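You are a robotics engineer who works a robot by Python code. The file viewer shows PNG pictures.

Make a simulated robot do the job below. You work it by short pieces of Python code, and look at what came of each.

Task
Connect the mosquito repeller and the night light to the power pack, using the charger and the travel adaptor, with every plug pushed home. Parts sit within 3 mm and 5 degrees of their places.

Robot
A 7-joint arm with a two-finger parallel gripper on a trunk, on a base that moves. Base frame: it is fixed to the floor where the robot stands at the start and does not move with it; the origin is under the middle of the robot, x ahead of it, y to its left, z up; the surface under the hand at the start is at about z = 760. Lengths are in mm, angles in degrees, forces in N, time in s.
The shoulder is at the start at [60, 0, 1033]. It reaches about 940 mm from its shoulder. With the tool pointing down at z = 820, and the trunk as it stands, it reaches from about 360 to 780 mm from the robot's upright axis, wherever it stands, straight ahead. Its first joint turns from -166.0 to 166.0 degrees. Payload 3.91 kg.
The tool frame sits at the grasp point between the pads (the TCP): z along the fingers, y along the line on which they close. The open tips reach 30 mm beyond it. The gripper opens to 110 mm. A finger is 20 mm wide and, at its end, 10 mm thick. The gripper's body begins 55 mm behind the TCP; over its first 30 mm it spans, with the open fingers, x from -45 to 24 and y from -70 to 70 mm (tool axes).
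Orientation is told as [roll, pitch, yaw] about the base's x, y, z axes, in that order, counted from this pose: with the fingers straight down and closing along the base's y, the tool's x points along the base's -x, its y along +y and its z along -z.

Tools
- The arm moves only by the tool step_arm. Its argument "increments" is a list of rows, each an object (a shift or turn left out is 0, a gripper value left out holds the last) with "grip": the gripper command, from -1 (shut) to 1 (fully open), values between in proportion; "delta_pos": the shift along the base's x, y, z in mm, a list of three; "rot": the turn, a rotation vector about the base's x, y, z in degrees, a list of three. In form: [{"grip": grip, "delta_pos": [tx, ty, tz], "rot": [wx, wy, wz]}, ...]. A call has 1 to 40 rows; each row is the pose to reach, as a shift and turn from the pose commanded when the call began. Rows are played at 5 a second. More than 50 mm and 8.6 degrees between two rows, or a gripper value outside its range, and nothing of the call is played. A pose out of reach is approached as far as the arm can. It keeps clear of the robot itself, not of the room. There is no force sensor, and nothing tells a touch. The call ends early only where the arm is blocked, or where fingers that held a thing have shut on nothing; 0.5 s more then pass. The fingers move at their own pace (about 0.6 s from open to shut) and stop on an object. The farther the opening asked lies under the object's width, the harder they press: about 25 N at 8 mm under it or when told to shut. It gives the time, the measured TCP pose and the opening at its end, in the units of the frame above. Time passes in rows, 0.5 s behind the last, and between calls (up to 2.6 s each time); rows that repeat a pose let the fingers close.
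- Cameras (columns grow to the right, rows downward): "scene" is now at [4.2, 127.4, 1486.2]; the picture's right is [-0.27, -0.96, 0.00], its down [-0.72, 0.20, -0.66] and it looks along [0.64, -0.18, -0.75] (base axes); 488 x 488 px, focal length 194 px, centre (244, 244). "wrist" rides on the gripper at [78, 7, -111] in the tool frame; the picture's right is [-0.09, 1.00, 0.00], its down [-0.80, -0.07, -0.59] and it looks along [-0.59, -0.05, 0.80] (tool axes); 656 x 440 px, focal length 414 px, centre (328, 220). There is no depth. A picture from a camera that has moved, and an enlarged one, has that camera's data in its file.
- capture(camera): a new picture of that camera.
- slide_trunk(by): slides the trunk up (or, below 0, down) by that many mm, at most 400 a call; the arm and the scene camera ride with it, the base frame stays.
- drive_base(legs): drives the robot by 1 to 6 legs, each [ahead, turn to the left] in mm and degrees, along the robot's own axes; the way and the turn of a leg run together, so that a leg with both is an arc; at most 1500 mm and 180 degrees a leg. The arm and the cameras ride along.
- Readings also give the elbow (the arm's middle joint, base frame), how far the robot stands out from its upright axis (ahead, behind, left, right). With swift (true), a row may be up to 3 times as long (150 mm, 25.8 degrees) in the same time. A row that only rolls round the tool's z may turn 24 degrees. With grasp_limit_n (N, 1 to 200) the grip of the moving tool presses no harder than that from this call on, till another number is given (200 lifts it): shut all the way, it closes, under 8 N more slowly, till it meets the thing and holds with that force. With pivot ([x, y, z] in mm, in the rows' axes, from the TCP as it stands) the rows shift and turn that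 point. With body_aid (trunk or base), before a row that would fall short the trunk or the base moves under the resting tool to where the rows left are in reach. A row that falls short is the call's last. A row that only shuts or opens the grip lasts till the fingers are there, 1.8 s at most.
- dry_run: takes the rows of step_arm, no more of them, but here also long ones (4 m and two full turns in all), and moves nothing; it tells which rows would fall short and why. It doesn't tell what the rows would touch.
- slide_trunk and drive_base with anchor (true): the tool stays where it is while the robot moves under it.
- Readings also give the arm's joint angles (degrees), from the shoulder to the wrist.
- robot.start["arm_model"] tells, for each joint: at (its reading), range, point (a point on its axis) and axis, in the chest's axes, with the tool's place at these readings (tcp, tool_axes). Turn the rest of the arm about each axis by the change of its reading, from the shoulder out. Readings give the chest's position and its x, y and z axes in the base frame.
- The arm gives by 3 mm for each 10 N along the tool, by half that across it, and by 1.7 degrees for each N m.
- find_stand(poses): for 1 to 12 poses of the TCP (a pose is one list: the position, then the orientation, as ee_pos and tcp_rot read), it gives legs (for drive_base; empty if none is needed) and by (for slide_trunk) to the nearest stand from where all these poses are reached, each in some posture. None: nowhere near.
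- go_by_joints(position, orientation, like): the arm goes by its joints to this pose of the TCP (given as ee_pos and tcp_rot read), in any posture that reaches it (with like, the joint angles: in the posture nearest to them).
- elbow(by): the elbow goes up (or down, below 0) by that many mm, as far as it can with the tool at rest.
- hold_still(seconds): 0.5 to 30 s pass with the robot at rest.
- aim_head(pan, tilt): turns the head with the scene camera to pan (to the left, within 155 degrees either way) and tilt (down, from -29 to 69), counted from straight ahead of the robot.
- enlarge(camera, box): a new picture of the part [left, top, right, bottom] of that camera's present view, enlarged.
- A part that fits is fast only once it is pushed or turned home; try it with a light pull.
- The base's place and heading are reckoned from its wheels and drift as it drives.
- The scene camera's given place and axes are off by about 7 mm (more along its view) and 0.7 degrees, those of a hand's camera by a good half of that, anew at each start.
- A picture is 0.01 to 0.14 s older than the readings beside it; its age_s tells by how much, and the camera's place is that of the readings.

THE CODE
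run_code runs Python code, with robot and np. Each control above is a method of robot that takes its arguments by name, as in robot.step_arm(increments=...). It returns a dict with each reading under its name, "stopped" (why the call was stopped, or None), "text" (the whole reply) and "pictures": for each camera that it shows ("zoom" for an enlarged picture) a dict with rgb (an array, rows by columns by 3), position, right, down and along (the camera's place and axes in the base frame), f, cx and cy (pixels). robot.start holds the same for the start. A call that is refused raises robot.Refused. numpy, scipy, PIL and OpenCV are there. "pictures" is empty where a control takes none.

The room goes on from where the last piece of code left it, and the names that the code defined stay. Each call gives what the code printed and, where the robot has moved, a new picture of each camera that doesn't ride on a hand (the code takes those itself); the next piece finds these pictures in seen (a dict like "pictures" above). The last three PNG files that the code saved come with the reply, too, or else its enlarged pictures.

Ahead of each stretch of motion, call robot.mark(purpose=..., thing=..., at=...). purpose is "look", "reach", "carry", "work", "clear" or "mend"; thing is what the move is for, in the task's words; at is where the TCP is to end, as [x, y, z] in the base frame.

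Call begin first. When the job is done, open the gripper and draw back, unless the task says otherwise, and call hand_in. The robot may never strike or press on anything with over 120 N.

Request:
begin()

```text
The code runs in /workdir/runs/start0.
time_s: 0.0
ee_pos: [456.0, -54.8, 1144.0]
tcp_rot: [0.0, 0.0, -0.1]
width: 109.6
joint angles: [0.5, 2.4, -7.7, 103.9, 0.3, 73.7, -8.3]
elbow: [115.9, -5.7, 1411.8]
trunk travel left (down, up): [-478.0, 132.0]
robot x, y, heading: [-0.1, -1.5, -0.2]
stands out: [501.0, 250.0, 258.0, 258.0]
chest position: [-0.0, -0.4, 1034.1]
chest axes: [[1.0, 0.0, 0.0], [0.0, 1.0, -0.0001], [0.0, 0.0001, 1.0]]
head pan, tilt: [-15.7, 48.5]
at 0 s; pictures: scene
```

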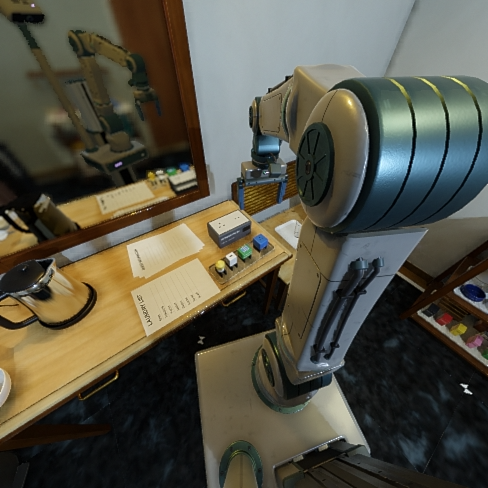

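```python
print(robot.start.keys())
print(robot.start['text'])
print(robot.start['arm_model'])
from PIL import Image
r=robot.enlarge(camera="scene",box=[195,195,295,295])
z=r['pictures']['zoom']; print({k:v for k,v in z.items() if k!='rgb'}, z['rgb'].shape)
Image.fromarray(z['rgb']).save('z0.png')
r=robot.capture(camera="wrist")
w=r['pictures']['wrist']; print({k:v for k,v in w.items() if k!='rgb'})
Image.fromarray(w['rgb']).save('w0.png')
Z0=z;W0=w
```

```text
dict_keys(['stopped', 'text', 'time_s', 'ee_pos', 'tcp_rot', 'width', 'joint angles', 'elbow', 'trunk travel left (down, up)', 'robot x, y, heading', 'stands out', 'chest position', 'chest axes', 'head pan, tilt', 'pictures', 'arm_model'])
time_s: 0.0
ee_pos: [456.0, -54.8, 1144.0]
tcp_rot: [0.0, 0.0, -0.1]
width: 109.6
joint angles: [0.5, 2.4, -7.7, 103.9, 0.3, 73.7, -8.3]
elbow: [115.9, -5.7, 1411.8]
trunk travel left (down, up): [-478.0, 132.0]
robot x, y, heading: [-0.1, -1.5, -0.2]
stands out: [501.0, 250.0, 258.0, 258.0]
chest position: [-0.0, -0.4, 1034.1]
chest axes: [[1.0, 0.0, 0.0], [0.0, 1.0, -0.0001], [0.0, 0.0001, 1.0]]
head pan, tilt: [-15.7, 48.5]
{'at': [0.49, 2.42, -7.7, 103.94, 0.34, 73.66, -8.27], 'range': [[-164.0, 164.0], [-84.0, 118.0], [-147.0, 147.0], [2.0, 147.0], [-164.0, 164.0], [-115.0, 115.0], [-172.0, 172.0]], 'point': [[60.0, -0.1, -159.9], [60.0, -0.1, 0.1], [64.8, -0.1, 114.0], [113.4, -5.6, 378.1], [230.3, -22.4, 382.9], [456.3, -55.2, 316.0], [456.3, -55.2, 246.0]], 'axis': [[0.0, 0.0001, -1.0], [0.0085, 1.0, 0.0001], [0.0421, -0.0004, 0.9991], [0.1422, 0.9898, -0.0056], [0.9496, -0.1381, -0.2813], [0.1439, 0.9896, 0.0001], [0.0001, 0.0001, -1.0]], 'slides': [False, False, False, False, False, False, False], 'tcp': [456.3, -55.2, 111.0], 'tool_axes': [[-1.0, 0.0, -0.0001], [0.0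, 1.0, 0.0001], [0.0001, 0.0001, -1.0]]}
{'position': array([   4.2,  127.4, 1486.2]), 'right': array([-2.698e-01, -9.629e-01,  1.000e-04]), 'down': array([-0.7208,  0.2019, -0.6631]), 'along': array([ 0.6385, -0.1789, -0.7485]), 'f': 948.0, 'cx': 239.1, 'cy': 239.1, 'age_s': 0.032} (488, 488, 3)
{'position': array([ 378.3,  -49.7, 1255.2]), 'right': array([8.700e-02, 9.962e-01, 9.000e-04]), 'down': array([ 0.801 , -0.0706,  0.5945]), 'along': array([ 0.5923, -0.051 , -0.8041]), 'f': 414.2, 'cx': 328.0, 'cy': 220.0, 'age_s': 0.049}
at 0 s; pictures: z0.png, w0.png
```

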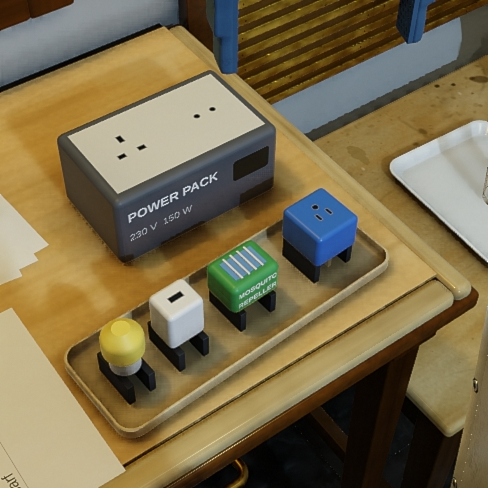

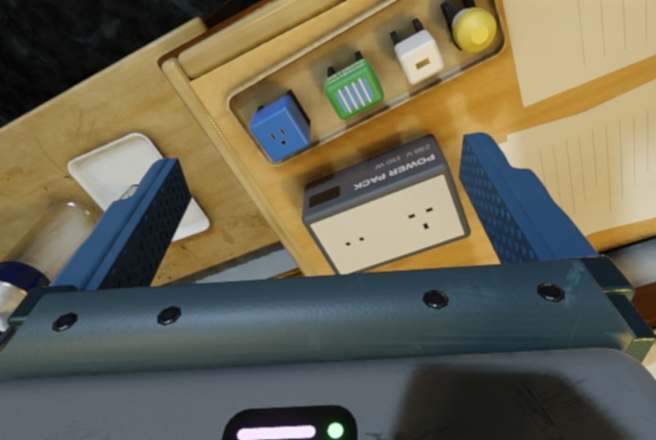

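```python
def zoom(cam,box,name):
    r=robot.enlarge(camera=cam,box=box)
    z=r['pictures']['zoom']; Image.fromarray(z['rgb']).save(name); return z
Z1=zoom('scene',[208,246,248,286],'z1.png')
Z2=zoom('scene',[234,228,274,268],'z2.png')
Z3=zoom('wrist',[230,0,520,195],'z3.png')
```

```text
at 0 s; pictures: z1.png, z2.png, z3.png
```

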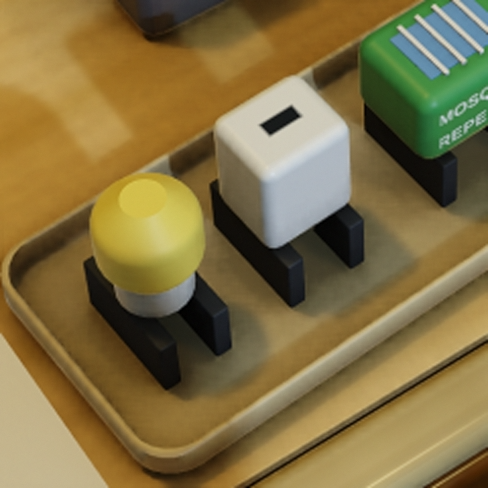

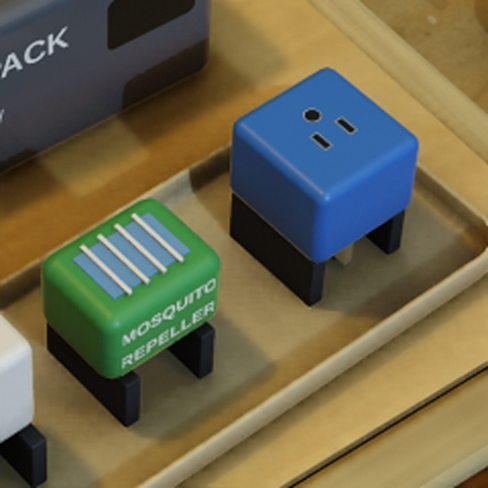

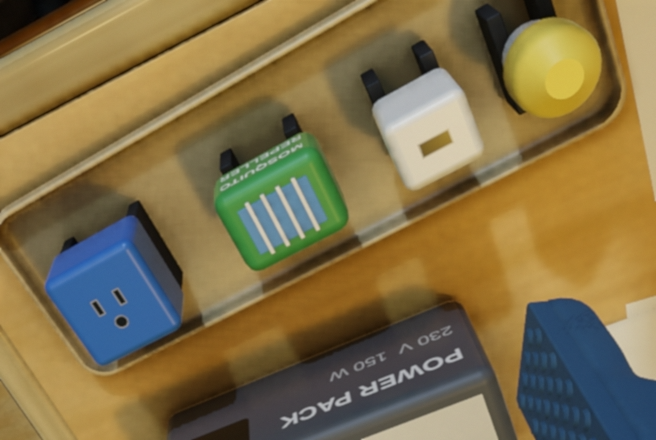

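```python
Z4=zoom('scene',[205,205,255,255],'z4.png')
Z5=zoom('scene',[143,155,199,199],'z5.png')
Z6=zoom('wrist',[290,130,500,280],'z6.png')
for z in (Z1,Z2,Z3,Z4,Z5,Z6): print(z['f'],z['cx'],z['cy'],z['rgb'].shape)
```

```text
2370.0 439.2 -24.4 (488, 488, 3)
2370.0 122.0 195.2 (488, 488, 3)
934.5 221.9 496.4 (440, 656, 3)
1896.0 380.6 380.6 (488, 488, 3)
1692.9 880.1 827.9 (488, 488, 3)
1214.9 131.5 264.0 (440, 656, 3)
at 0 s; pictures: z4.png, z5.png, z6.png
```

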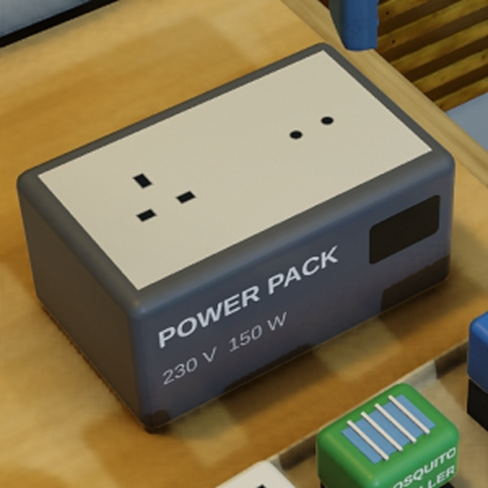

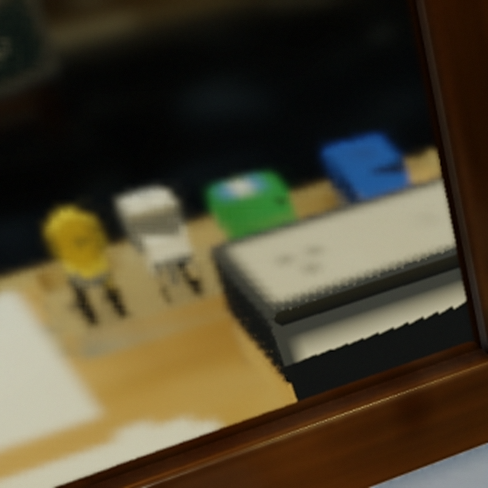

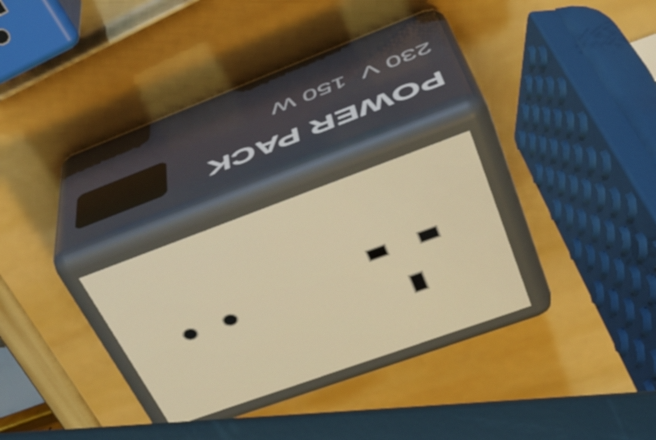

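```python
np.set_printoptions(precision=2,suppress=True)
def ray(p,uv):
    d=np.array(p['along'])+np.array(p['right'])*(uv[0]-p['cx'])/p['f']+np.array(p['down'])*(uv[1]-p['cy'])/p['f']
    return np.array(p['position'],float),d/np.linalg.norm(d)
def tri(obs):
    A=np.zeros((3,3));b=np.zeros(3);R=[]
    for p,uv in obs:
        o,d=ray(p,uv);M=np.eye(3)-np.outer(d,d);A+=M;b+=M@o;R.append((o,M))
    x=np.linalg.solve(A,b)
    return x,[round(float(np.linalg.norm(M@(x-o))),2) for o,M in R]
def onz(p,uv,z):
    o,d=ray(p,uv);return o+d*(z-o[2])/d[2]
def proj(p,X):
    v=np.array(X,float)-p['position'];zz=v@p['along']
    return np.stack([p['cx']+p['f']*(v@p['right'])/zz,p['cy']+p['f']*(v@p['down'])/zz],-1)
pts={'ukE':[(Z4,(142.5,181)),(Z6,(419,282))],'ukL':[(Z4,(146,215.5)),(Z6,(428.5,234))],'ukR':[(Z4,(185.5,197)),(Z6,(377,252.5))],
'euL':[(Z4,(296,135)),(Z6,(230.5,320))],'euR':[(Z4,(327,121)),(Z6,(190.5,334))],
'pNL':[(Z4,(137,289)),(Z6,(470,130))],'pNR':[(Z4,(432,150)),(Z6,(79,278))],'pFL':[(Z4,(38,175)),(Z6,(531,306))],
'adG':[(Z2,(312,115.5)),(Z3,(122,321.5))],'adL':[(Z2,(321,141)),(Z3,(119.5,296.5))],'adR':[(Z2,(346,125.5)),(Z3,(97.5,308))],
'usb':[(Z1,(280,121)),(Z3,(436,144))],'lamp':[(Z1,(143,199)),(Z3,(565,78))],'rep':[(Z2,(131,253)),(Z3,(282,215))],
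}
for k,o in pts.items(): print(k,*tri(o))
```

```text
ukE [709.57  49.59 840.57] [5.15, 5.15]
ukL [684.26  52.43 840.78] [5.32, 5.32]
ukR [691.29  31.1  841.61] [5.29, 5.29]
euL [720.54 -32.31 843.28] [4.75, 4.75]
euR [726.36 -50.21 843.83] [4.7, 4.7]
pNL [634.15  65.84 842.43] [5.62, 5.62]
pNR [686.54 -94.75 848.67] [4.45, 4.45]
pFL [728.51  99.45 839.61] [5.33, 5.33]
adG [ 580.96 -113.22  830.69] [3.84, 3.84]
adL [ 567.68 -112.38  830.54] [3.89, 3.89]
adR [ 572.4  -123.96  831.08] [3.87, 3.87]
usb [509.94  38.95 829.41] [5.0, 5.0]
lamp [486.66  91.69 832.68] [5.34, 5.34]
rep [537.65 -30.39 824.  ] [5.02, 5.02]
at 0 s; pictures: none, as the robot has not moved
```

```python
import time,cv2,pickle
from scipy.spatial.transform import Rotation as Rot
from scipy.optimize import least_squares
def mosaic(cam,x0,y0,nx,ny):
    tw,th,s=(164,110,4) if cam=='wrist' else (61,61,8)
    rows=[];first=None
    for j in range(ny):
        row=[]
        for i in range(nx):
            r=robot.enlarge(camera=cam,box=[x0+i*tw,y0+j*th,x0+(i+1)*tw,y0+(j+1)*th])
            z=r['pictures']['zoom']
            if first is None: first=dict(z)
            row.append(z['rgb'])
        rows.append(np.hstack(row))
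    first['rgb']=np.vstack(rows);first['cam']=cam
    return first
t=time.time()
V={}
V['w0']=mosaic('wrist',200,0,2,3)
V['s0']=mosaic('scene',185,175,2,2)
print(time.time()-t)
Image.fromarray(V['w0']['rgb']).save('a.png');Image.fromarray(V['s0']['rgb']).save('b.png')
r=robot.capture(camera='scene');print(r.keys(), r['text'])
AM=robot.start['arm_model']
def fk(q):
    R=np.eye(3);t=np.zeros(3);P=[]
    for i in range(7):
        a=np.array(AM['axis'][i]);p=np.array(AM['point'][i]);P.append(R@p+t)
        Ri=Rot.from_rotvec(a/np.linalg.norm(a)*np.radians(q[i]-AM['at'][i])).as_matrix()
        t=t+R@(p-Ri@p);R=R@Ri
    return R@np.array(AM['tcp'])+t,R@np.array(AM['tool_axes']).T,P
P=np.array(AM['point']);print(np.linalg.norm(P[3]-P[1]),np.linalg.norm(P[5]-P[3]))
print(robot.find_stand(poses=[[573,-116,825,0,0,-158],[695,45,900,0,0,18],[723,-41,900,0,0,18],[695,45,980,0,0,18]]))
```

```text
4.990681171417236
dict_keys(['stopped', 'text', 'taken', 'pictures']) taken
381.79288888086955 351.9900282678474
{'stopped': None, 'text': 'legs: [[75.0, 0.0]]\nby: 0.0', 'legs': [[75.0, 0.0]], 'by': 0.0, 'pictures': {}}
at 0 s; pictures: scene, a.png, b.png
```

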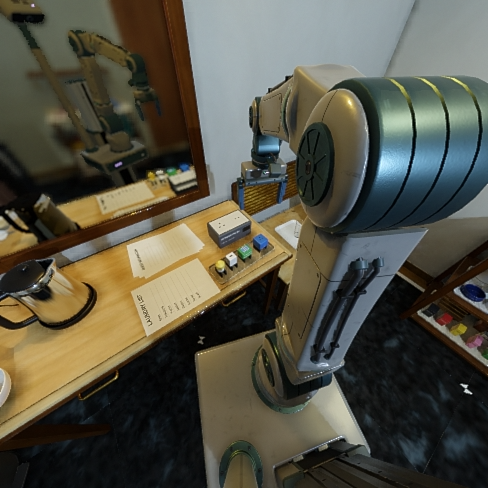

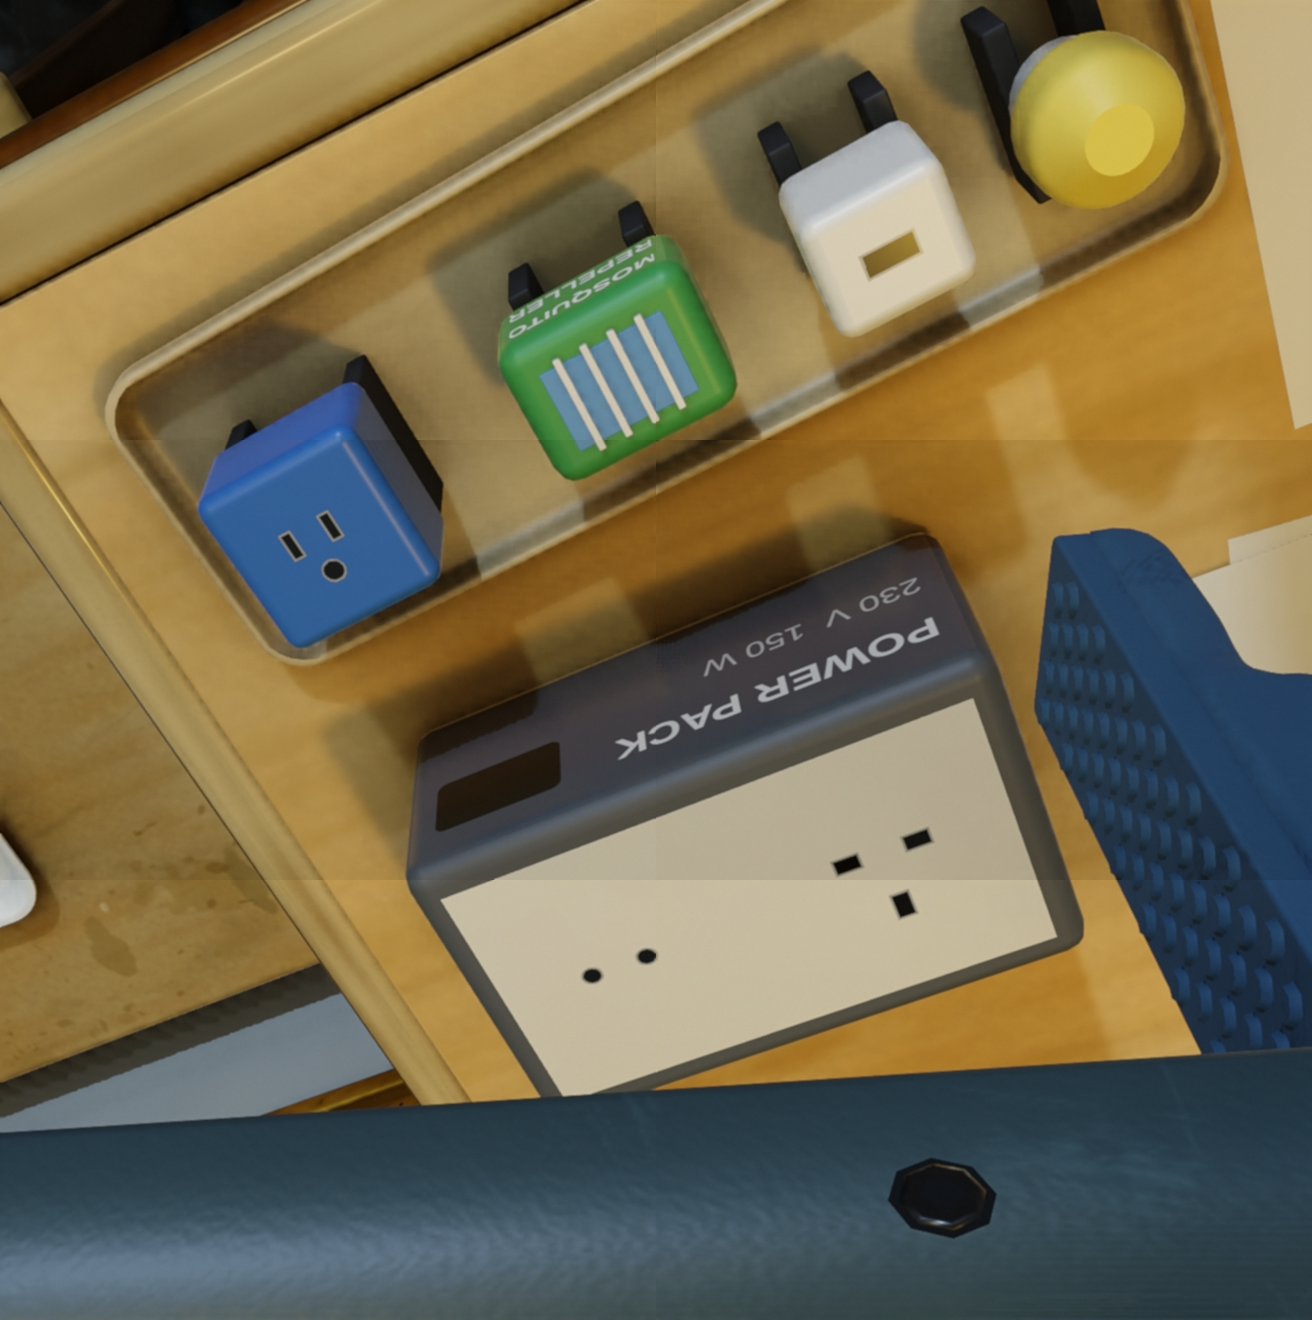

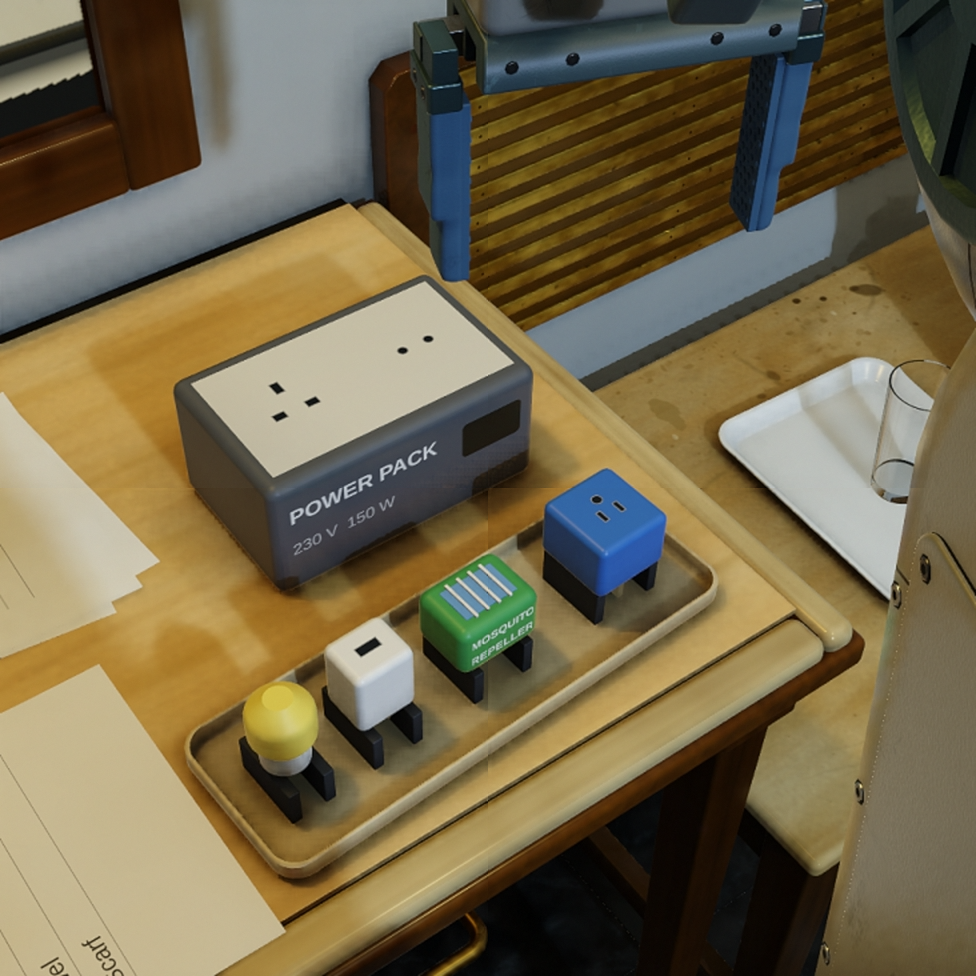

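```python
S=robot.start['pictures']['scene']
o,d=ray(S,(195,352));print('base corner',o+d*(258-o[1])/d[1])
for z in (200,250,300,350): print(z,onz(S,(195,352),z),onz(S,(270,331),z),onz(S,(206,487),z),onz(S,(370,450),z))
print('desk edge',onz(V['s0'],(860,650),760),onz(V['s0'],(310,970),760),onz(S,(0,437),760))
print('desk back',onz(V['s0'],(345,203),760),onz(V['s0'],(0,340),760))
print('leg foot',onz(S,(267,312),0),onz(S,(110,428),0))
print('handle',onz(S,(235,300),690))
z=zoom('scene',[150,250,390,488],'a.png')
for z_ in (900,980):
    print(robot.dry_run(increments=[{'delta_pos':[695-456,45+55,z_-1144],'rot':[0,0,18]}])['text'])
print(robot.dry_run(increments=[{'delta_pos':[723-456,-41+55,900-1144],'rot':[0,0,18]}])['text'])
```

```text
base corner [230.98 258.   657.99]
200 [356.39 330.22 200.  ] [ 348.27 -140.01  200.  ] [-167.15  340.91  200.  ] [-262.23 -394.77  200.  ]
250 [342.7  322.34 250.  ] [ 334.89 -129.62  250.  ] [-160.49  332.61  250.  ] [-251.87 -374.47  250.  ]
300 [329.01 314.45 300.  ] [ 321.52 -119.22  300.  ] [-153.83  324.31  300.  ] [-241.52 -354.17  300.  ]
350 [315.32 306.57 350.  ] [ 308.14 -108.82  350.  ] [-147.16  316.01  350.  ] [-231.16 -333.87  350.  ]
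desk edge [ 487.26 -246.2   760.  ] [374.6  108.42 760.  ] [139.06 762.55 760.  ]
desk back [1000.27  -48.89  760.  ] [907.73 222.31 760.  ]
leg foot [ 541.2  -209.42    0.  ] [157.49 857.66   0.  ]
handle [379.8   62.91 690.  ]
every row is in reach
every row is in reach
every row is in reach
at 0 s; pictures: scene, a.png
```

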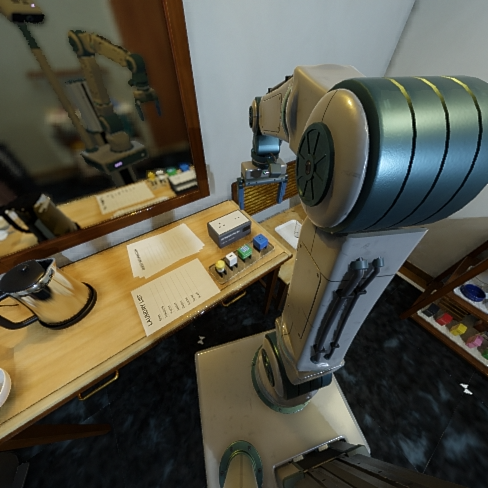

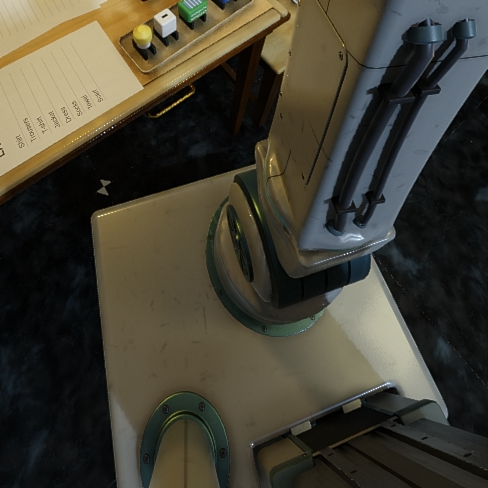

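```python
robot.mark(purpose='reach',thing='travel adaptor',at=[573,-116,830])
r=robot.slide_trunk(by=-200);print(r['text']);last=r
# nominal wrist mount from the start reading
R0=np.diag([-1.,1,-1])
def toolR(rpy): return Rot.from_euler('xyz',rpy,degrees=True).as_matrix()@R0
V['w0']['tcp']=np.array(robot.start['ee_pos']);V['w0']['rpy']=np.array(robot.start['tcp_rot'])
V['s0']['tcp']=V['w0']['tcp'];V['s0']['rpy']=V['w0']['rpy']
def snap(name,X,nx=2,ny=2,save=None):
    cam='wrist' if name[0]=='w' else 'scene'
    p=robot.enlarge(camera=cam,box=[0,0,328,220] if cam=='wrist' else [0,0,244,244])['pictures']['zoom']
    uv=proj(p,X)/2
    tw,th,W,H=(164,110,656,440) if cam=='wrist' else (61,61,488,488)
    x0=int(np.clip(uv[0]-nx*tw/2,0,W-nx*tw));y0=int(np.clip(uv[1]-ny*th/2,0,H-ny*th))
    m=mosaic(cam,x0,y0,nx,ny);m['tcp']=np.array(last['ee_pos']);m['rpy']=np.array(last['tcp_rot']);m['width']=last['width']
    V[name]=m
    if save: Image.fromarray(m['rgb']).save(save)
    return m
snap('s1',[600,-10,820],2,2,'a.png')
snap('w1',[540,-20,820],4,3,'b.png');
```

```text
time_s: 3.0
ee_pos: [456.7, -56.1, 944.7]
tcp_rot: [0.0, 0.0, -0.1]
width: 109.6
joint angles: [0.0, 2.4, -8.2, 104.0, 0.4, 73.6, -8.3]
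elbow: [113.9, -7.9, 1212.2]
trunk travel left (down, up): [-278.0, 332.0]
robot x, y, heading: [-0.1, -1.5, -0.2]
stands out: [502.0, 250.0, 258.0, 258.0]
chest position: [1.2, 0.0, 834.4]
chest axes: [[1.0, 0.0, -0.0001], [0.0, 1.0, -0.0001], [0.0001, 0.0001, 1.0]]
head pan, tilt: [-15.7, 48.5]
at 3 s; pictures: scene, a.png
```

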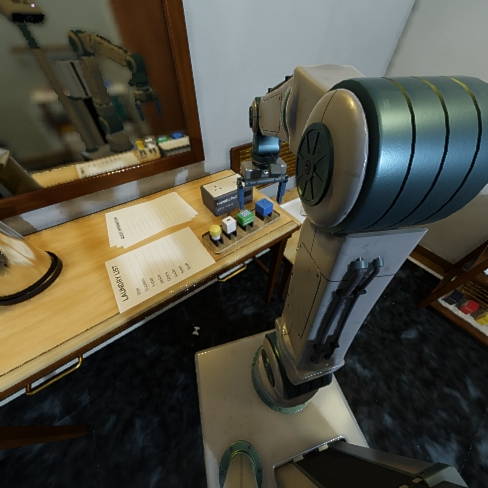

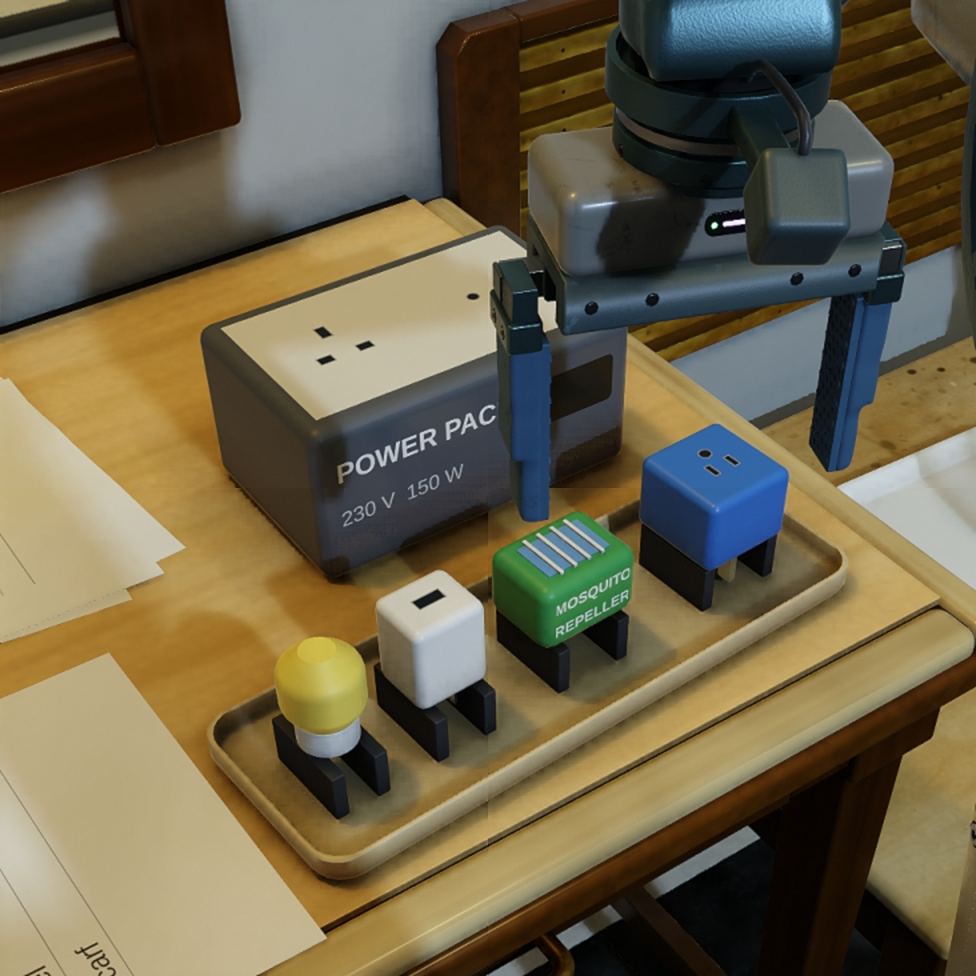

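```python
def zoomat(cam,X,half,name=None):
    p=robot.enlarge(camera=cam,box=[0,0,328,220] if cam=='wrist' else [0,0,244,244])['pictures']['zoom']
    uv=np.round(proj(p,X)/2).astype(int)
    hx,hy=(half,half) if cam=='scene' else (int(half*1.49),half)
    z=dict(robot.enlarge(camera=cam,box=[int(uv[0]-hx),int(uv[1]-hy),int(uv[0]+hx),int(uv[1]+hy)])['pictures']['zoom'])
    z['cam']=cam;z['tcp']=np.array(last['ee_pos']);z['rpy']=np.array(last['tcp_rot'])
    if name: Image.fromarray(z['rgb']).save(name)
    return z
zs=[zoomat('scene',X,14) for X in ([573,-121,795],[537,-35,795],[510,34,795],[487,87,795])]
g=lambda a:(255*(a/255.)**0.7).astype(np.uint8)
Image.fromarray(g(np.vstack([np.hstack([zs[0]['rgb'],zs[1]['rgb']]),np.hstack([zs[2]['rgb'],zs[3]['rgb']])]))).save('a.png')
Image.fromarray(V['w1']['rgb']).resize((1312,660),Image.LANCZOS).save('b.png')
for k in V: print(k,V[k]['position'],V[k]['right']*100,V[k]['along']*100)
```

```text
w0 [ 378.3  -49.7 1255.2] [ 8.7  99.62  0.09] [ 59.23  -5.1  -80.41]
s0 [   4.2  127.4 1486.2] [-26.98 -96.29   0.01] [ 63.85 -17.89 -74.85]
s1 [   4.3  127.4 1286.9] [-26.98 -96.29   0.01] [ 63.85 -17.89 -74.85]
w1 [ 378.7  -48.4 1056. ] [ 8.88 99.61 -0.06] [ 59.44  -5.35 -80.24]
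at 3 s; pictures: a.png, b.png
```

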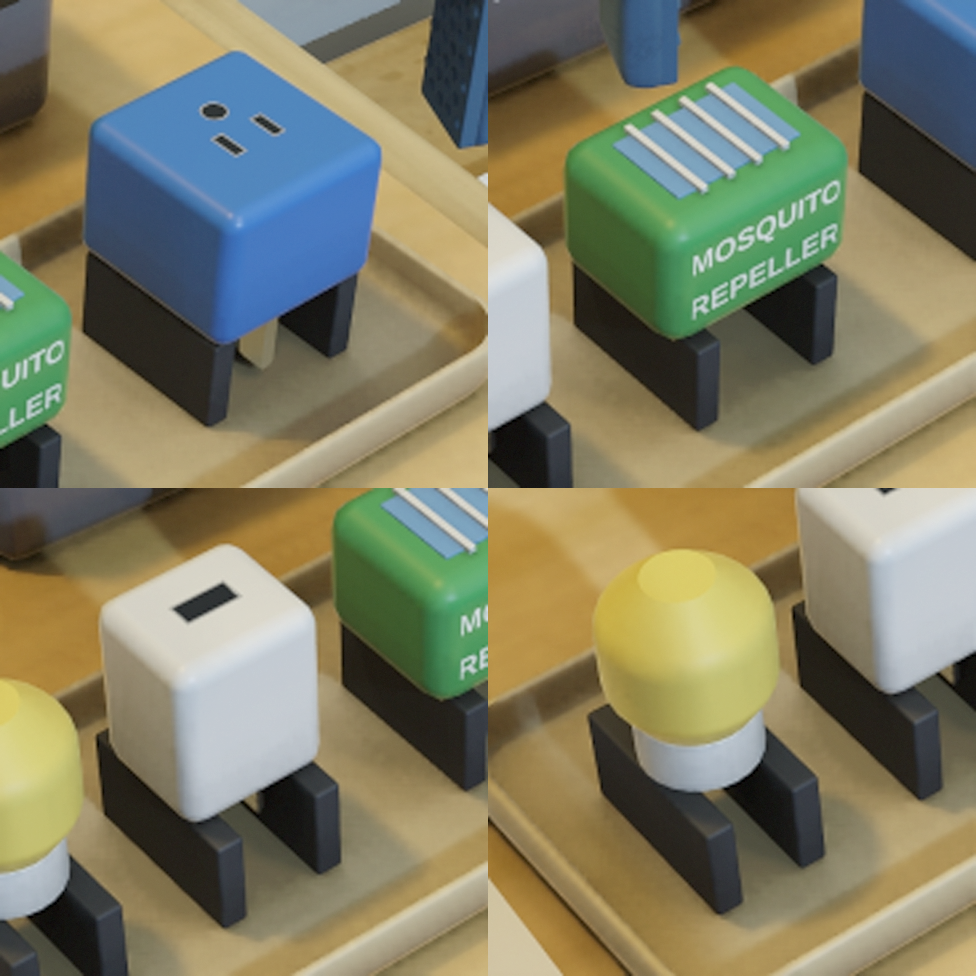

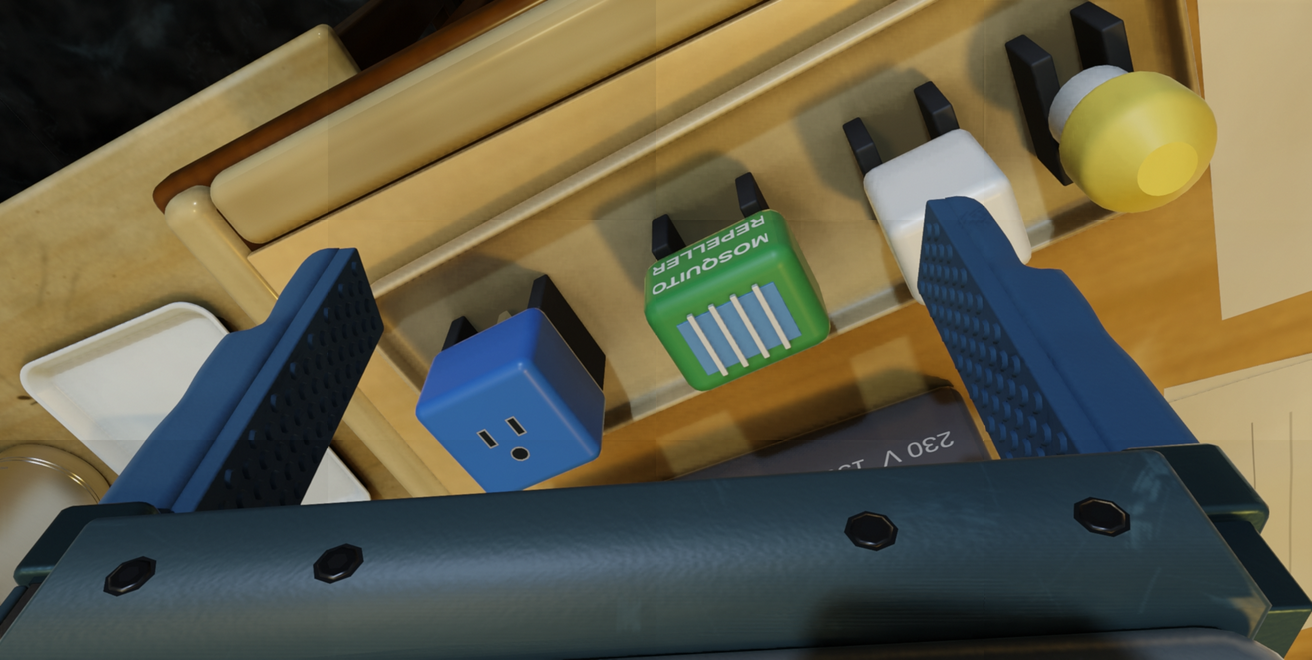

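```python
from scipy import ndimage as ndi
def gray(p): return p['rgb'].astype(float)@np.array([.3,.55,.15])
def blob(p,uv,r,ch=None,frac=.5):
    im=gray(p) if ch is None else p['rgb'][...,ch].astype(float)
    x,y=int(uv[0]),int(uv[1]);x0,y0=max(x-r,0),max(y-r,0)
    w=im[y0:y+r+1,x0:x+r+1];s=4
    w=cv2.resize(w,None,fx=s,fy=s,interpolation=cv2.INTER_CUBIC)
    bg=np.median(np.r_[w[0],w[-1],w[:,0],w[:,-1]])
    cy,cx=(y-y0)*s+2,(x-x0)*s+2
    fg=np.percentile(w[cy-8:cy+8,cx-8:cx+8],25)
    L,n=ndi.label(w<fg+frac*(bg-fg))
    ids=L[cy-8:cy+8,cx-8:cx+8];l=np.bincount(ids[ids>0]).argmax()
    m=ndi.binary_fill_holes(L==l);yy,xx=np.nonzero(m)
    return np.array([x0+(xx.mean()+.5)/s,y0+(yy.mean()+.5)/s])
def edgepts(p,a,b,hw=5,n=20,wv=None,sign=0,t0=.1,t1=.9):
    im=p['rgb'].astype(float);a=np.array(a,float);b=np.array(b,float)
    d=(b-a)/np.linalg.norm(b-a);nr=np.array([-d[1],d[0]]);s=np.arange(-hw-3,hw+3.01,.25);out=[]
    for t in np.linspace(t0,t1,n):
        c=a+t*(b-a);pr=0
        for k in (-1,0,1):
            q=c+k*d+s[:,None]*nr-.5
            pr=pr+np.stack([ndi.map_coordinates(im[...,j],[q[:,1],q[:,0]],order=1,mode='nearest') for j in range(3)],1)/3
        gr=ndi.gaussian_filter1d(pr,4,axis=0,order=1)
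        if wv is None: g=np.linalg.norm(gr,axis=1)
        else:
            g=gr@np.array(wv,float);g=np.abs(g) if sign==0 else g*sign
        i=12+np.argmax(g[12:-12]);den=g[i-1]-2*g[i]+g[i+1]
        off=np.clip(.5*(g[i-1]-g[i+1])/den,-1,1) if den<0 else 0
        out.append(c+(s[i]+off*.25)*nr)
    return np.array(out)
def fitline(P):
    for it in range(3):
        c=P.mean(0);n=np.linalg.svd(P-c)[2][1];e=np.abs((P-c)@n);P=P[e<=max(.3,2.5*np.median(e))]
    c=P.mean(0);n=np.linalg.svd(P-c)[2][1];return np.r_[n,-n@c]
def corner(p,c,a,b,L=60,hw=4,wv=None):
    c=np.array(c,float);ls=[]
    for e in (a,b):
        e=np.array(e,float);d=e-c;e=c+d*min(1,L/np.linalg.norm(d))
        ls.append(fitline(edgepts(p,c,e,hw,wv=wv,t0=.15)))
    x=np.cross(*ls);return x[:2]/x[2]
OBS={}
def ob(v,k,uv): OBS[(v,k)]=np.array(uv,float)
def obb(v,d,r,ch=None):
    for k,uv in d.items(): ob(v,k,blob(V[v],uv,r,ch))
obb('w0',dict(ukE=(903,904),ukL=(917,839),ukR=(846,864),euL=(646,956),euR=(592,975)),22)
obb('w0',dict(adG=(334,570),adL=(330,525),adR=(292,545)),21,2)
obb('w0',dict(usb=(890,255)),42,2)
obb('s0',dict(ukE=(277,388),ukL=(279,416),ukR=(312,401),euL=(402,350),euR=(428,339)),13)
obb('s0',dict(adG=(596,499),adL=(602,516),adR=(618,506)),10,2)
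obb('s0',dict(usb=(367,647)),18,2)
obb('s1',dict(ukE=(322,332),ukL=(326,360),ukR=(365,345),euL=(473,296)),14)
obb('s1',dict(adG=(705,453),adL=(712,469),adR=(731,460)),11,2)
obb('s1',dict(usb=(429,599)),20,2)
def obq(v,q,names,L=70,hw=4,wv=None):
    for i,k in enumerate(names):
        if k: ob(v,k,corner(V[v],q[i],q[i-1],q[(i+1)%len(q)],L,hw,wv))
obq('w0',[(973,699),(441,899),(582,1130),(1057,936)],['pNL',None,None,None],150)
ob('w0','pNR',corner(V['w0'],(441,899),(973,699),(563,1095),150));ob('w0','pFL',corner(V['w0'],(1057,936),(973,699),(600,1093),150))
obq('s0',[(272,477),(513,362),(425,281),(191,383)],['pNL','pNR','pFR','pFL'],80,3)
obq('s1',[(316,419),(606,308),(497,232),(221,329)],['pNL',None,None,'pFL'],80,3)
def show(v,name,box=None,extra=None,sc=1,lines=None):
    im=V[v]['rgb'] if isinstance(v,str) else v['rgb']
    if box is None: box=[0,0,im.shape[1],im.shape[0]]
    im=cv2.resize(np.ascontiguousarray(im[box[1]:box[3],box[0]:box[2]]),None,fx=sc,fy=sc,interpolation=cv2.INTER_CUBIC if sc>=1 else cv2.INTER_AREA)
    T=lambda uv:tuple(int(round(x*16)) for x in ((np.array(uv)-box[:2])*sc-.5))
    if isinstance(v,str):
        for (vv,k),uv in OBS.items():
            if vv==v: cv2.circle(im,T(uv),24,(255,0,0),-1,cv2.LINE_AA,4)
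    for uv in (extra if extra is not None else []): cv2.circle(im,T(uv),24,(0,255,0),-1,cv2.LINE_AA,4)
    for l in (lines or []):
        for a,b in zip(l[:-1],l[1:]): cv2.line(im,T(a),T(b),(255,0,255),1,cv2.LINE_AA,4)
    if name: Image.fromarray(im).save(name)
    return im
obb('w1',dict(adG=(1040,906),adL=(1032,851),adR=(974,877)),30,2)
show('w1','a.png',[560,300,2060,1050]);show('w0','b.png',[180,0,1312,1100]);show('s1','c.png',[200,200,950,750],sc=2);
```

```text
at 3 s; pictures: a.png, b.png, c.png
```

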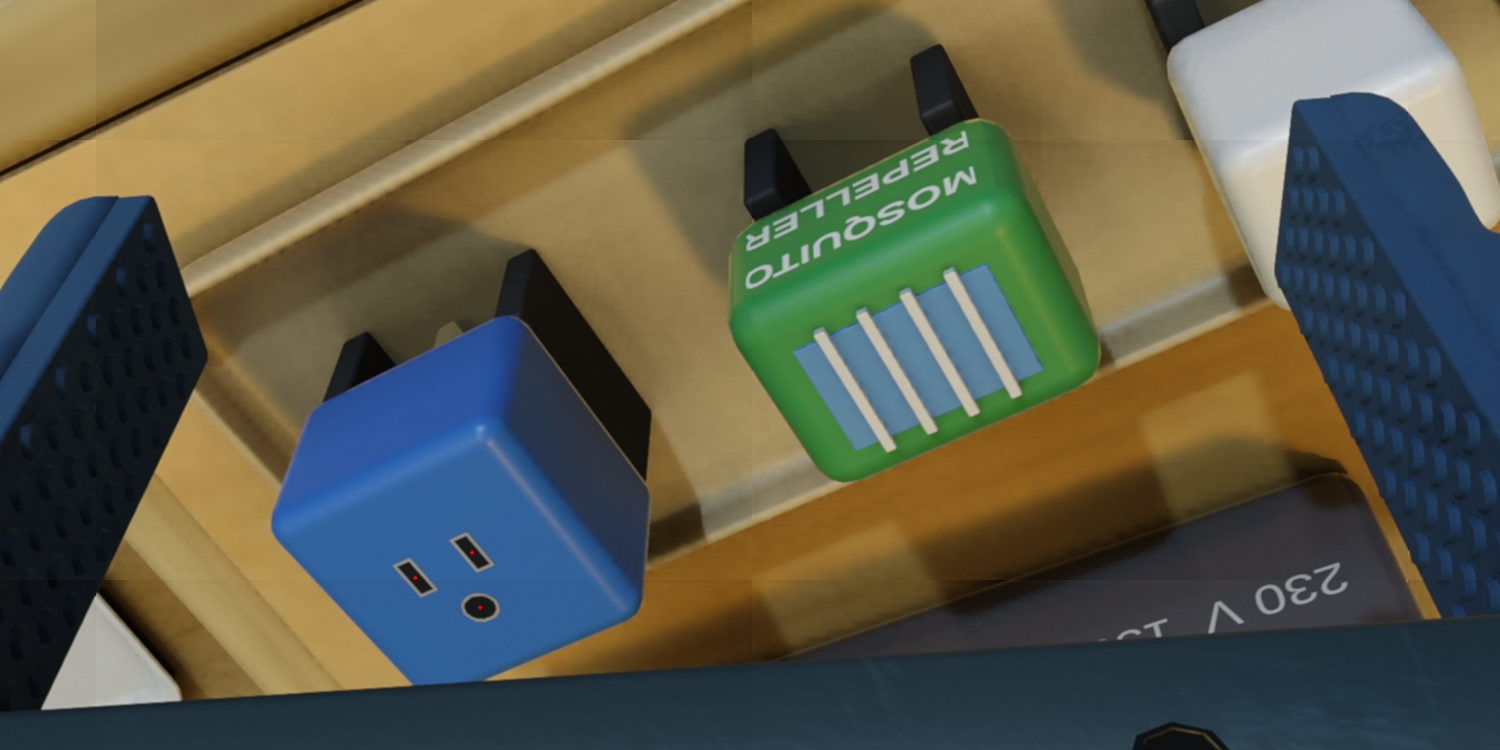

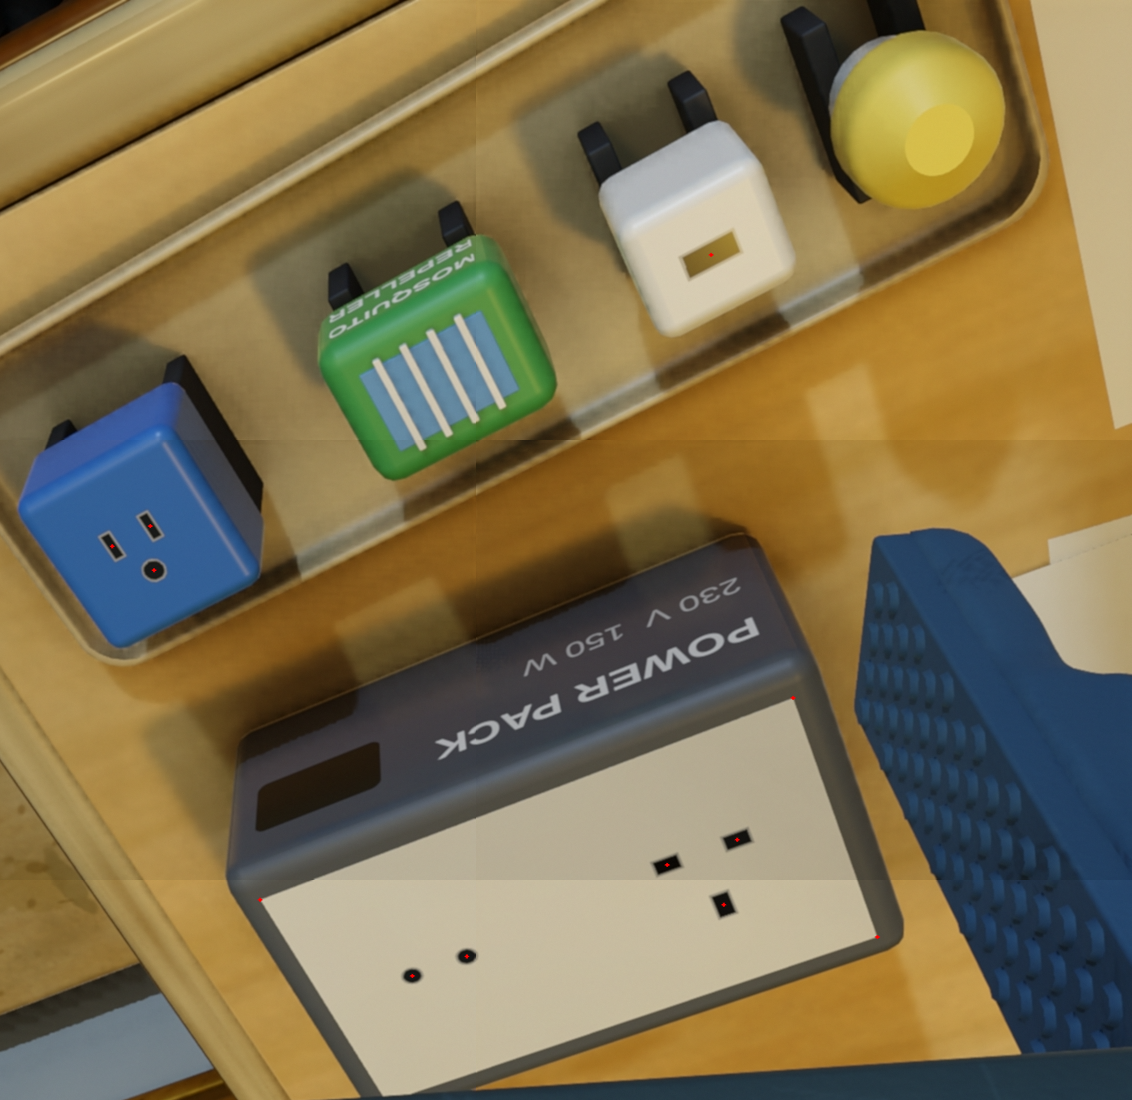

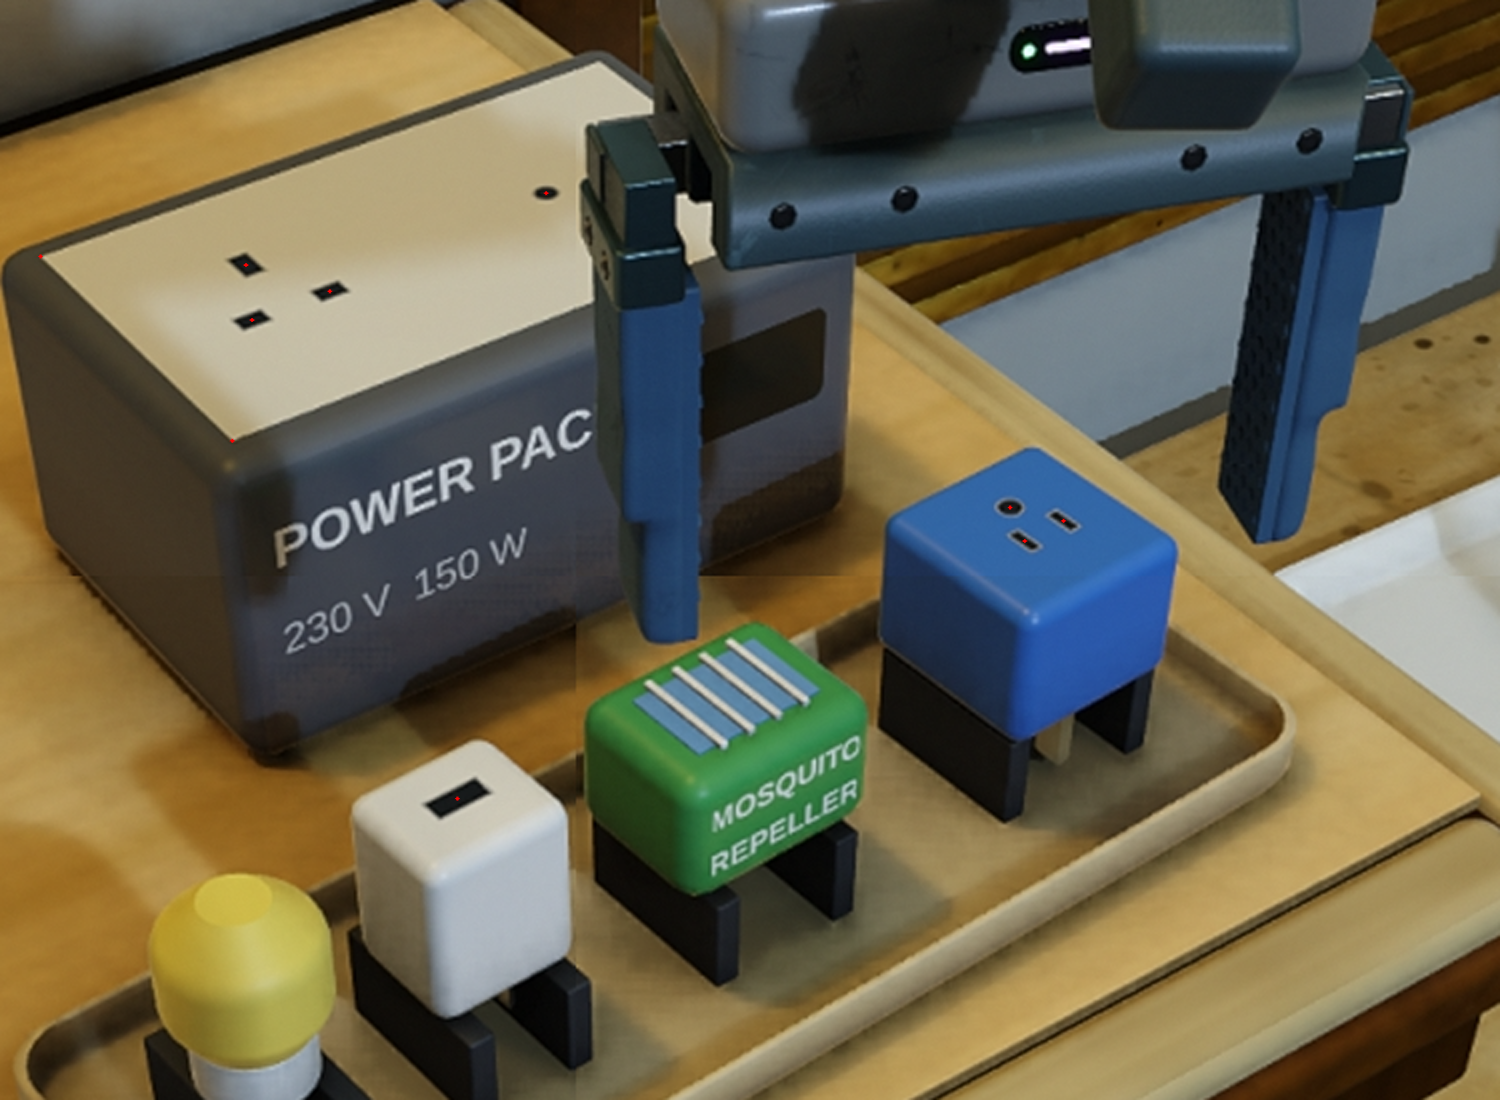

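```python
RP=['rNL','rNR','rFR','rFL']
def quad(v,q,names,hw=4,wv=None,n=30):
    q=np.array(q,float);ls=[fitline(edgepts(V[v],q[i],q[(i+1)%4],hw,n,wv)) for i in range(4)]
    for i,k in enumerate(names):
        x=np.cross(ls[i-1],ls[i]);ob(v,k,x[:2]/x[2])
def manual(v,d,off=(0,0),sc=1):
    for k,uv in d.items(): ob(v,k,np.array(uv)/sc+off)
manual('w1',dict(rNL=(988,263),rNR=(793,352),rFR=(855,451),rFL=(1043,370)),(560,300))
manual('w0',dict(rNL=(483,311),rNR=(359.5,374),rFR=(399.5,452.5),rFL=(519,391)),(180,0))
manual('s1',dict(rNL=(699,754),rNR=(821,690),rFR=(753,639.5),rFL=(633,701)),(200,200),2)
def disc(v,c,rx,ry,hw=5,wv=None):
    c=np.array(c,float);P=[]
    for a in np.linspace(0,2*np.pi,48,endpoint=False):
        q=c+[rx*np.cos(a),ry*np.sin(a)];t=np.array([-rx*np.sin(a),ry*np.cos(a)]);t/=np.linalg.norm(t)
        P.append(edgepts(V[v],q-t,q+t,hw,1,wv,t0=.5,t1=.5)[0])
    P=np.array(P,np.float32)
    for it in range(3):
        e=cv2.fitEllipse(P);th=np.radians(e[2]);Q=(P-e[0])@np.array([[np.cos(th),-np.sin(th)],[np.sin(th),np.cos(th)]])
        er=np.abs(np.linalg.norm(Q/(np.array(e[1])/2),axis=1)-1);P=P[er<2.5*np.median(er)+.003]
    return np.array(e[0]),e
ob('w0','lamp',disc('w0',(1119,140),34,35,7)[0]);ob('w1','lamp',disc('w1',(2335,338),58,52,14)[0])
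ob('s0','lamp',disc('s0',(279,693),15,13,3)[0]);ob('s1','lamp',disc('s1',(316.5,651),19,12.5,3)[0])
# screws on the gripper's body, finger tips
for k,c in dict(sc1=(2203,1033),sc2=(1742,1061),sc3=(677,1126),sc4=(260,1152)).items(): ob('w1',k,disc('w1',c,52,37,14)[0])
for k,c in dict(sc1=(591.5,307.7),sc2=(652,299.5),sc3=(797,278.7),sc4=(854.5,270.2)).items(): ob('s1',k,disc('s1',c,6.5,6.5,2)[0])
for k,c in dict(sc1=(511.5,67.7),sc2=(572,59.5),sc3=(717,38.7),sc4=(774.5,30.2)).items(): ob('s0',k,disc('s0',c,6.5,6.5,2)[0])
manual('w1',dict(fLn=(1294,101),fLf=(1275,277),fRn=(153,196),fRf=(208,358)),(560,300))
manual('s1',dict(fRn=(1257,542),fRf=(1218,491),fLn=(698,639)),(200,200),2)
a=show('w1',None,[0,0,2624,1320],sc=.5);Image.fromarray(a).save('a.png')
# nominal mount
for k in ('w0','w1'):
    p=V[k];Rt=toolR(p['rpy']);Rc=np.array([p['right'],p['down'],p['along']]).T
    print(Rt.T@(p['position']-p['tcp']),(Rt.T@Rc).T.round(4).tolist())
```

```text
[  77.71    4.96 -111.2 ] [[-0.0853, 0.9964, -0.0009], [-0.8011, -0.0692, -0.5945], [-0.5924, -0.05, 0.8041]]
[  78.01    7.56 -111.3 ] [[-0.0871, 0.9963, 0.0006], [-0.7993, -0.0695, -0.5968], [-0.5945, -0.0525, 0.8024]]
at 3 s; pictures: a.png
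```

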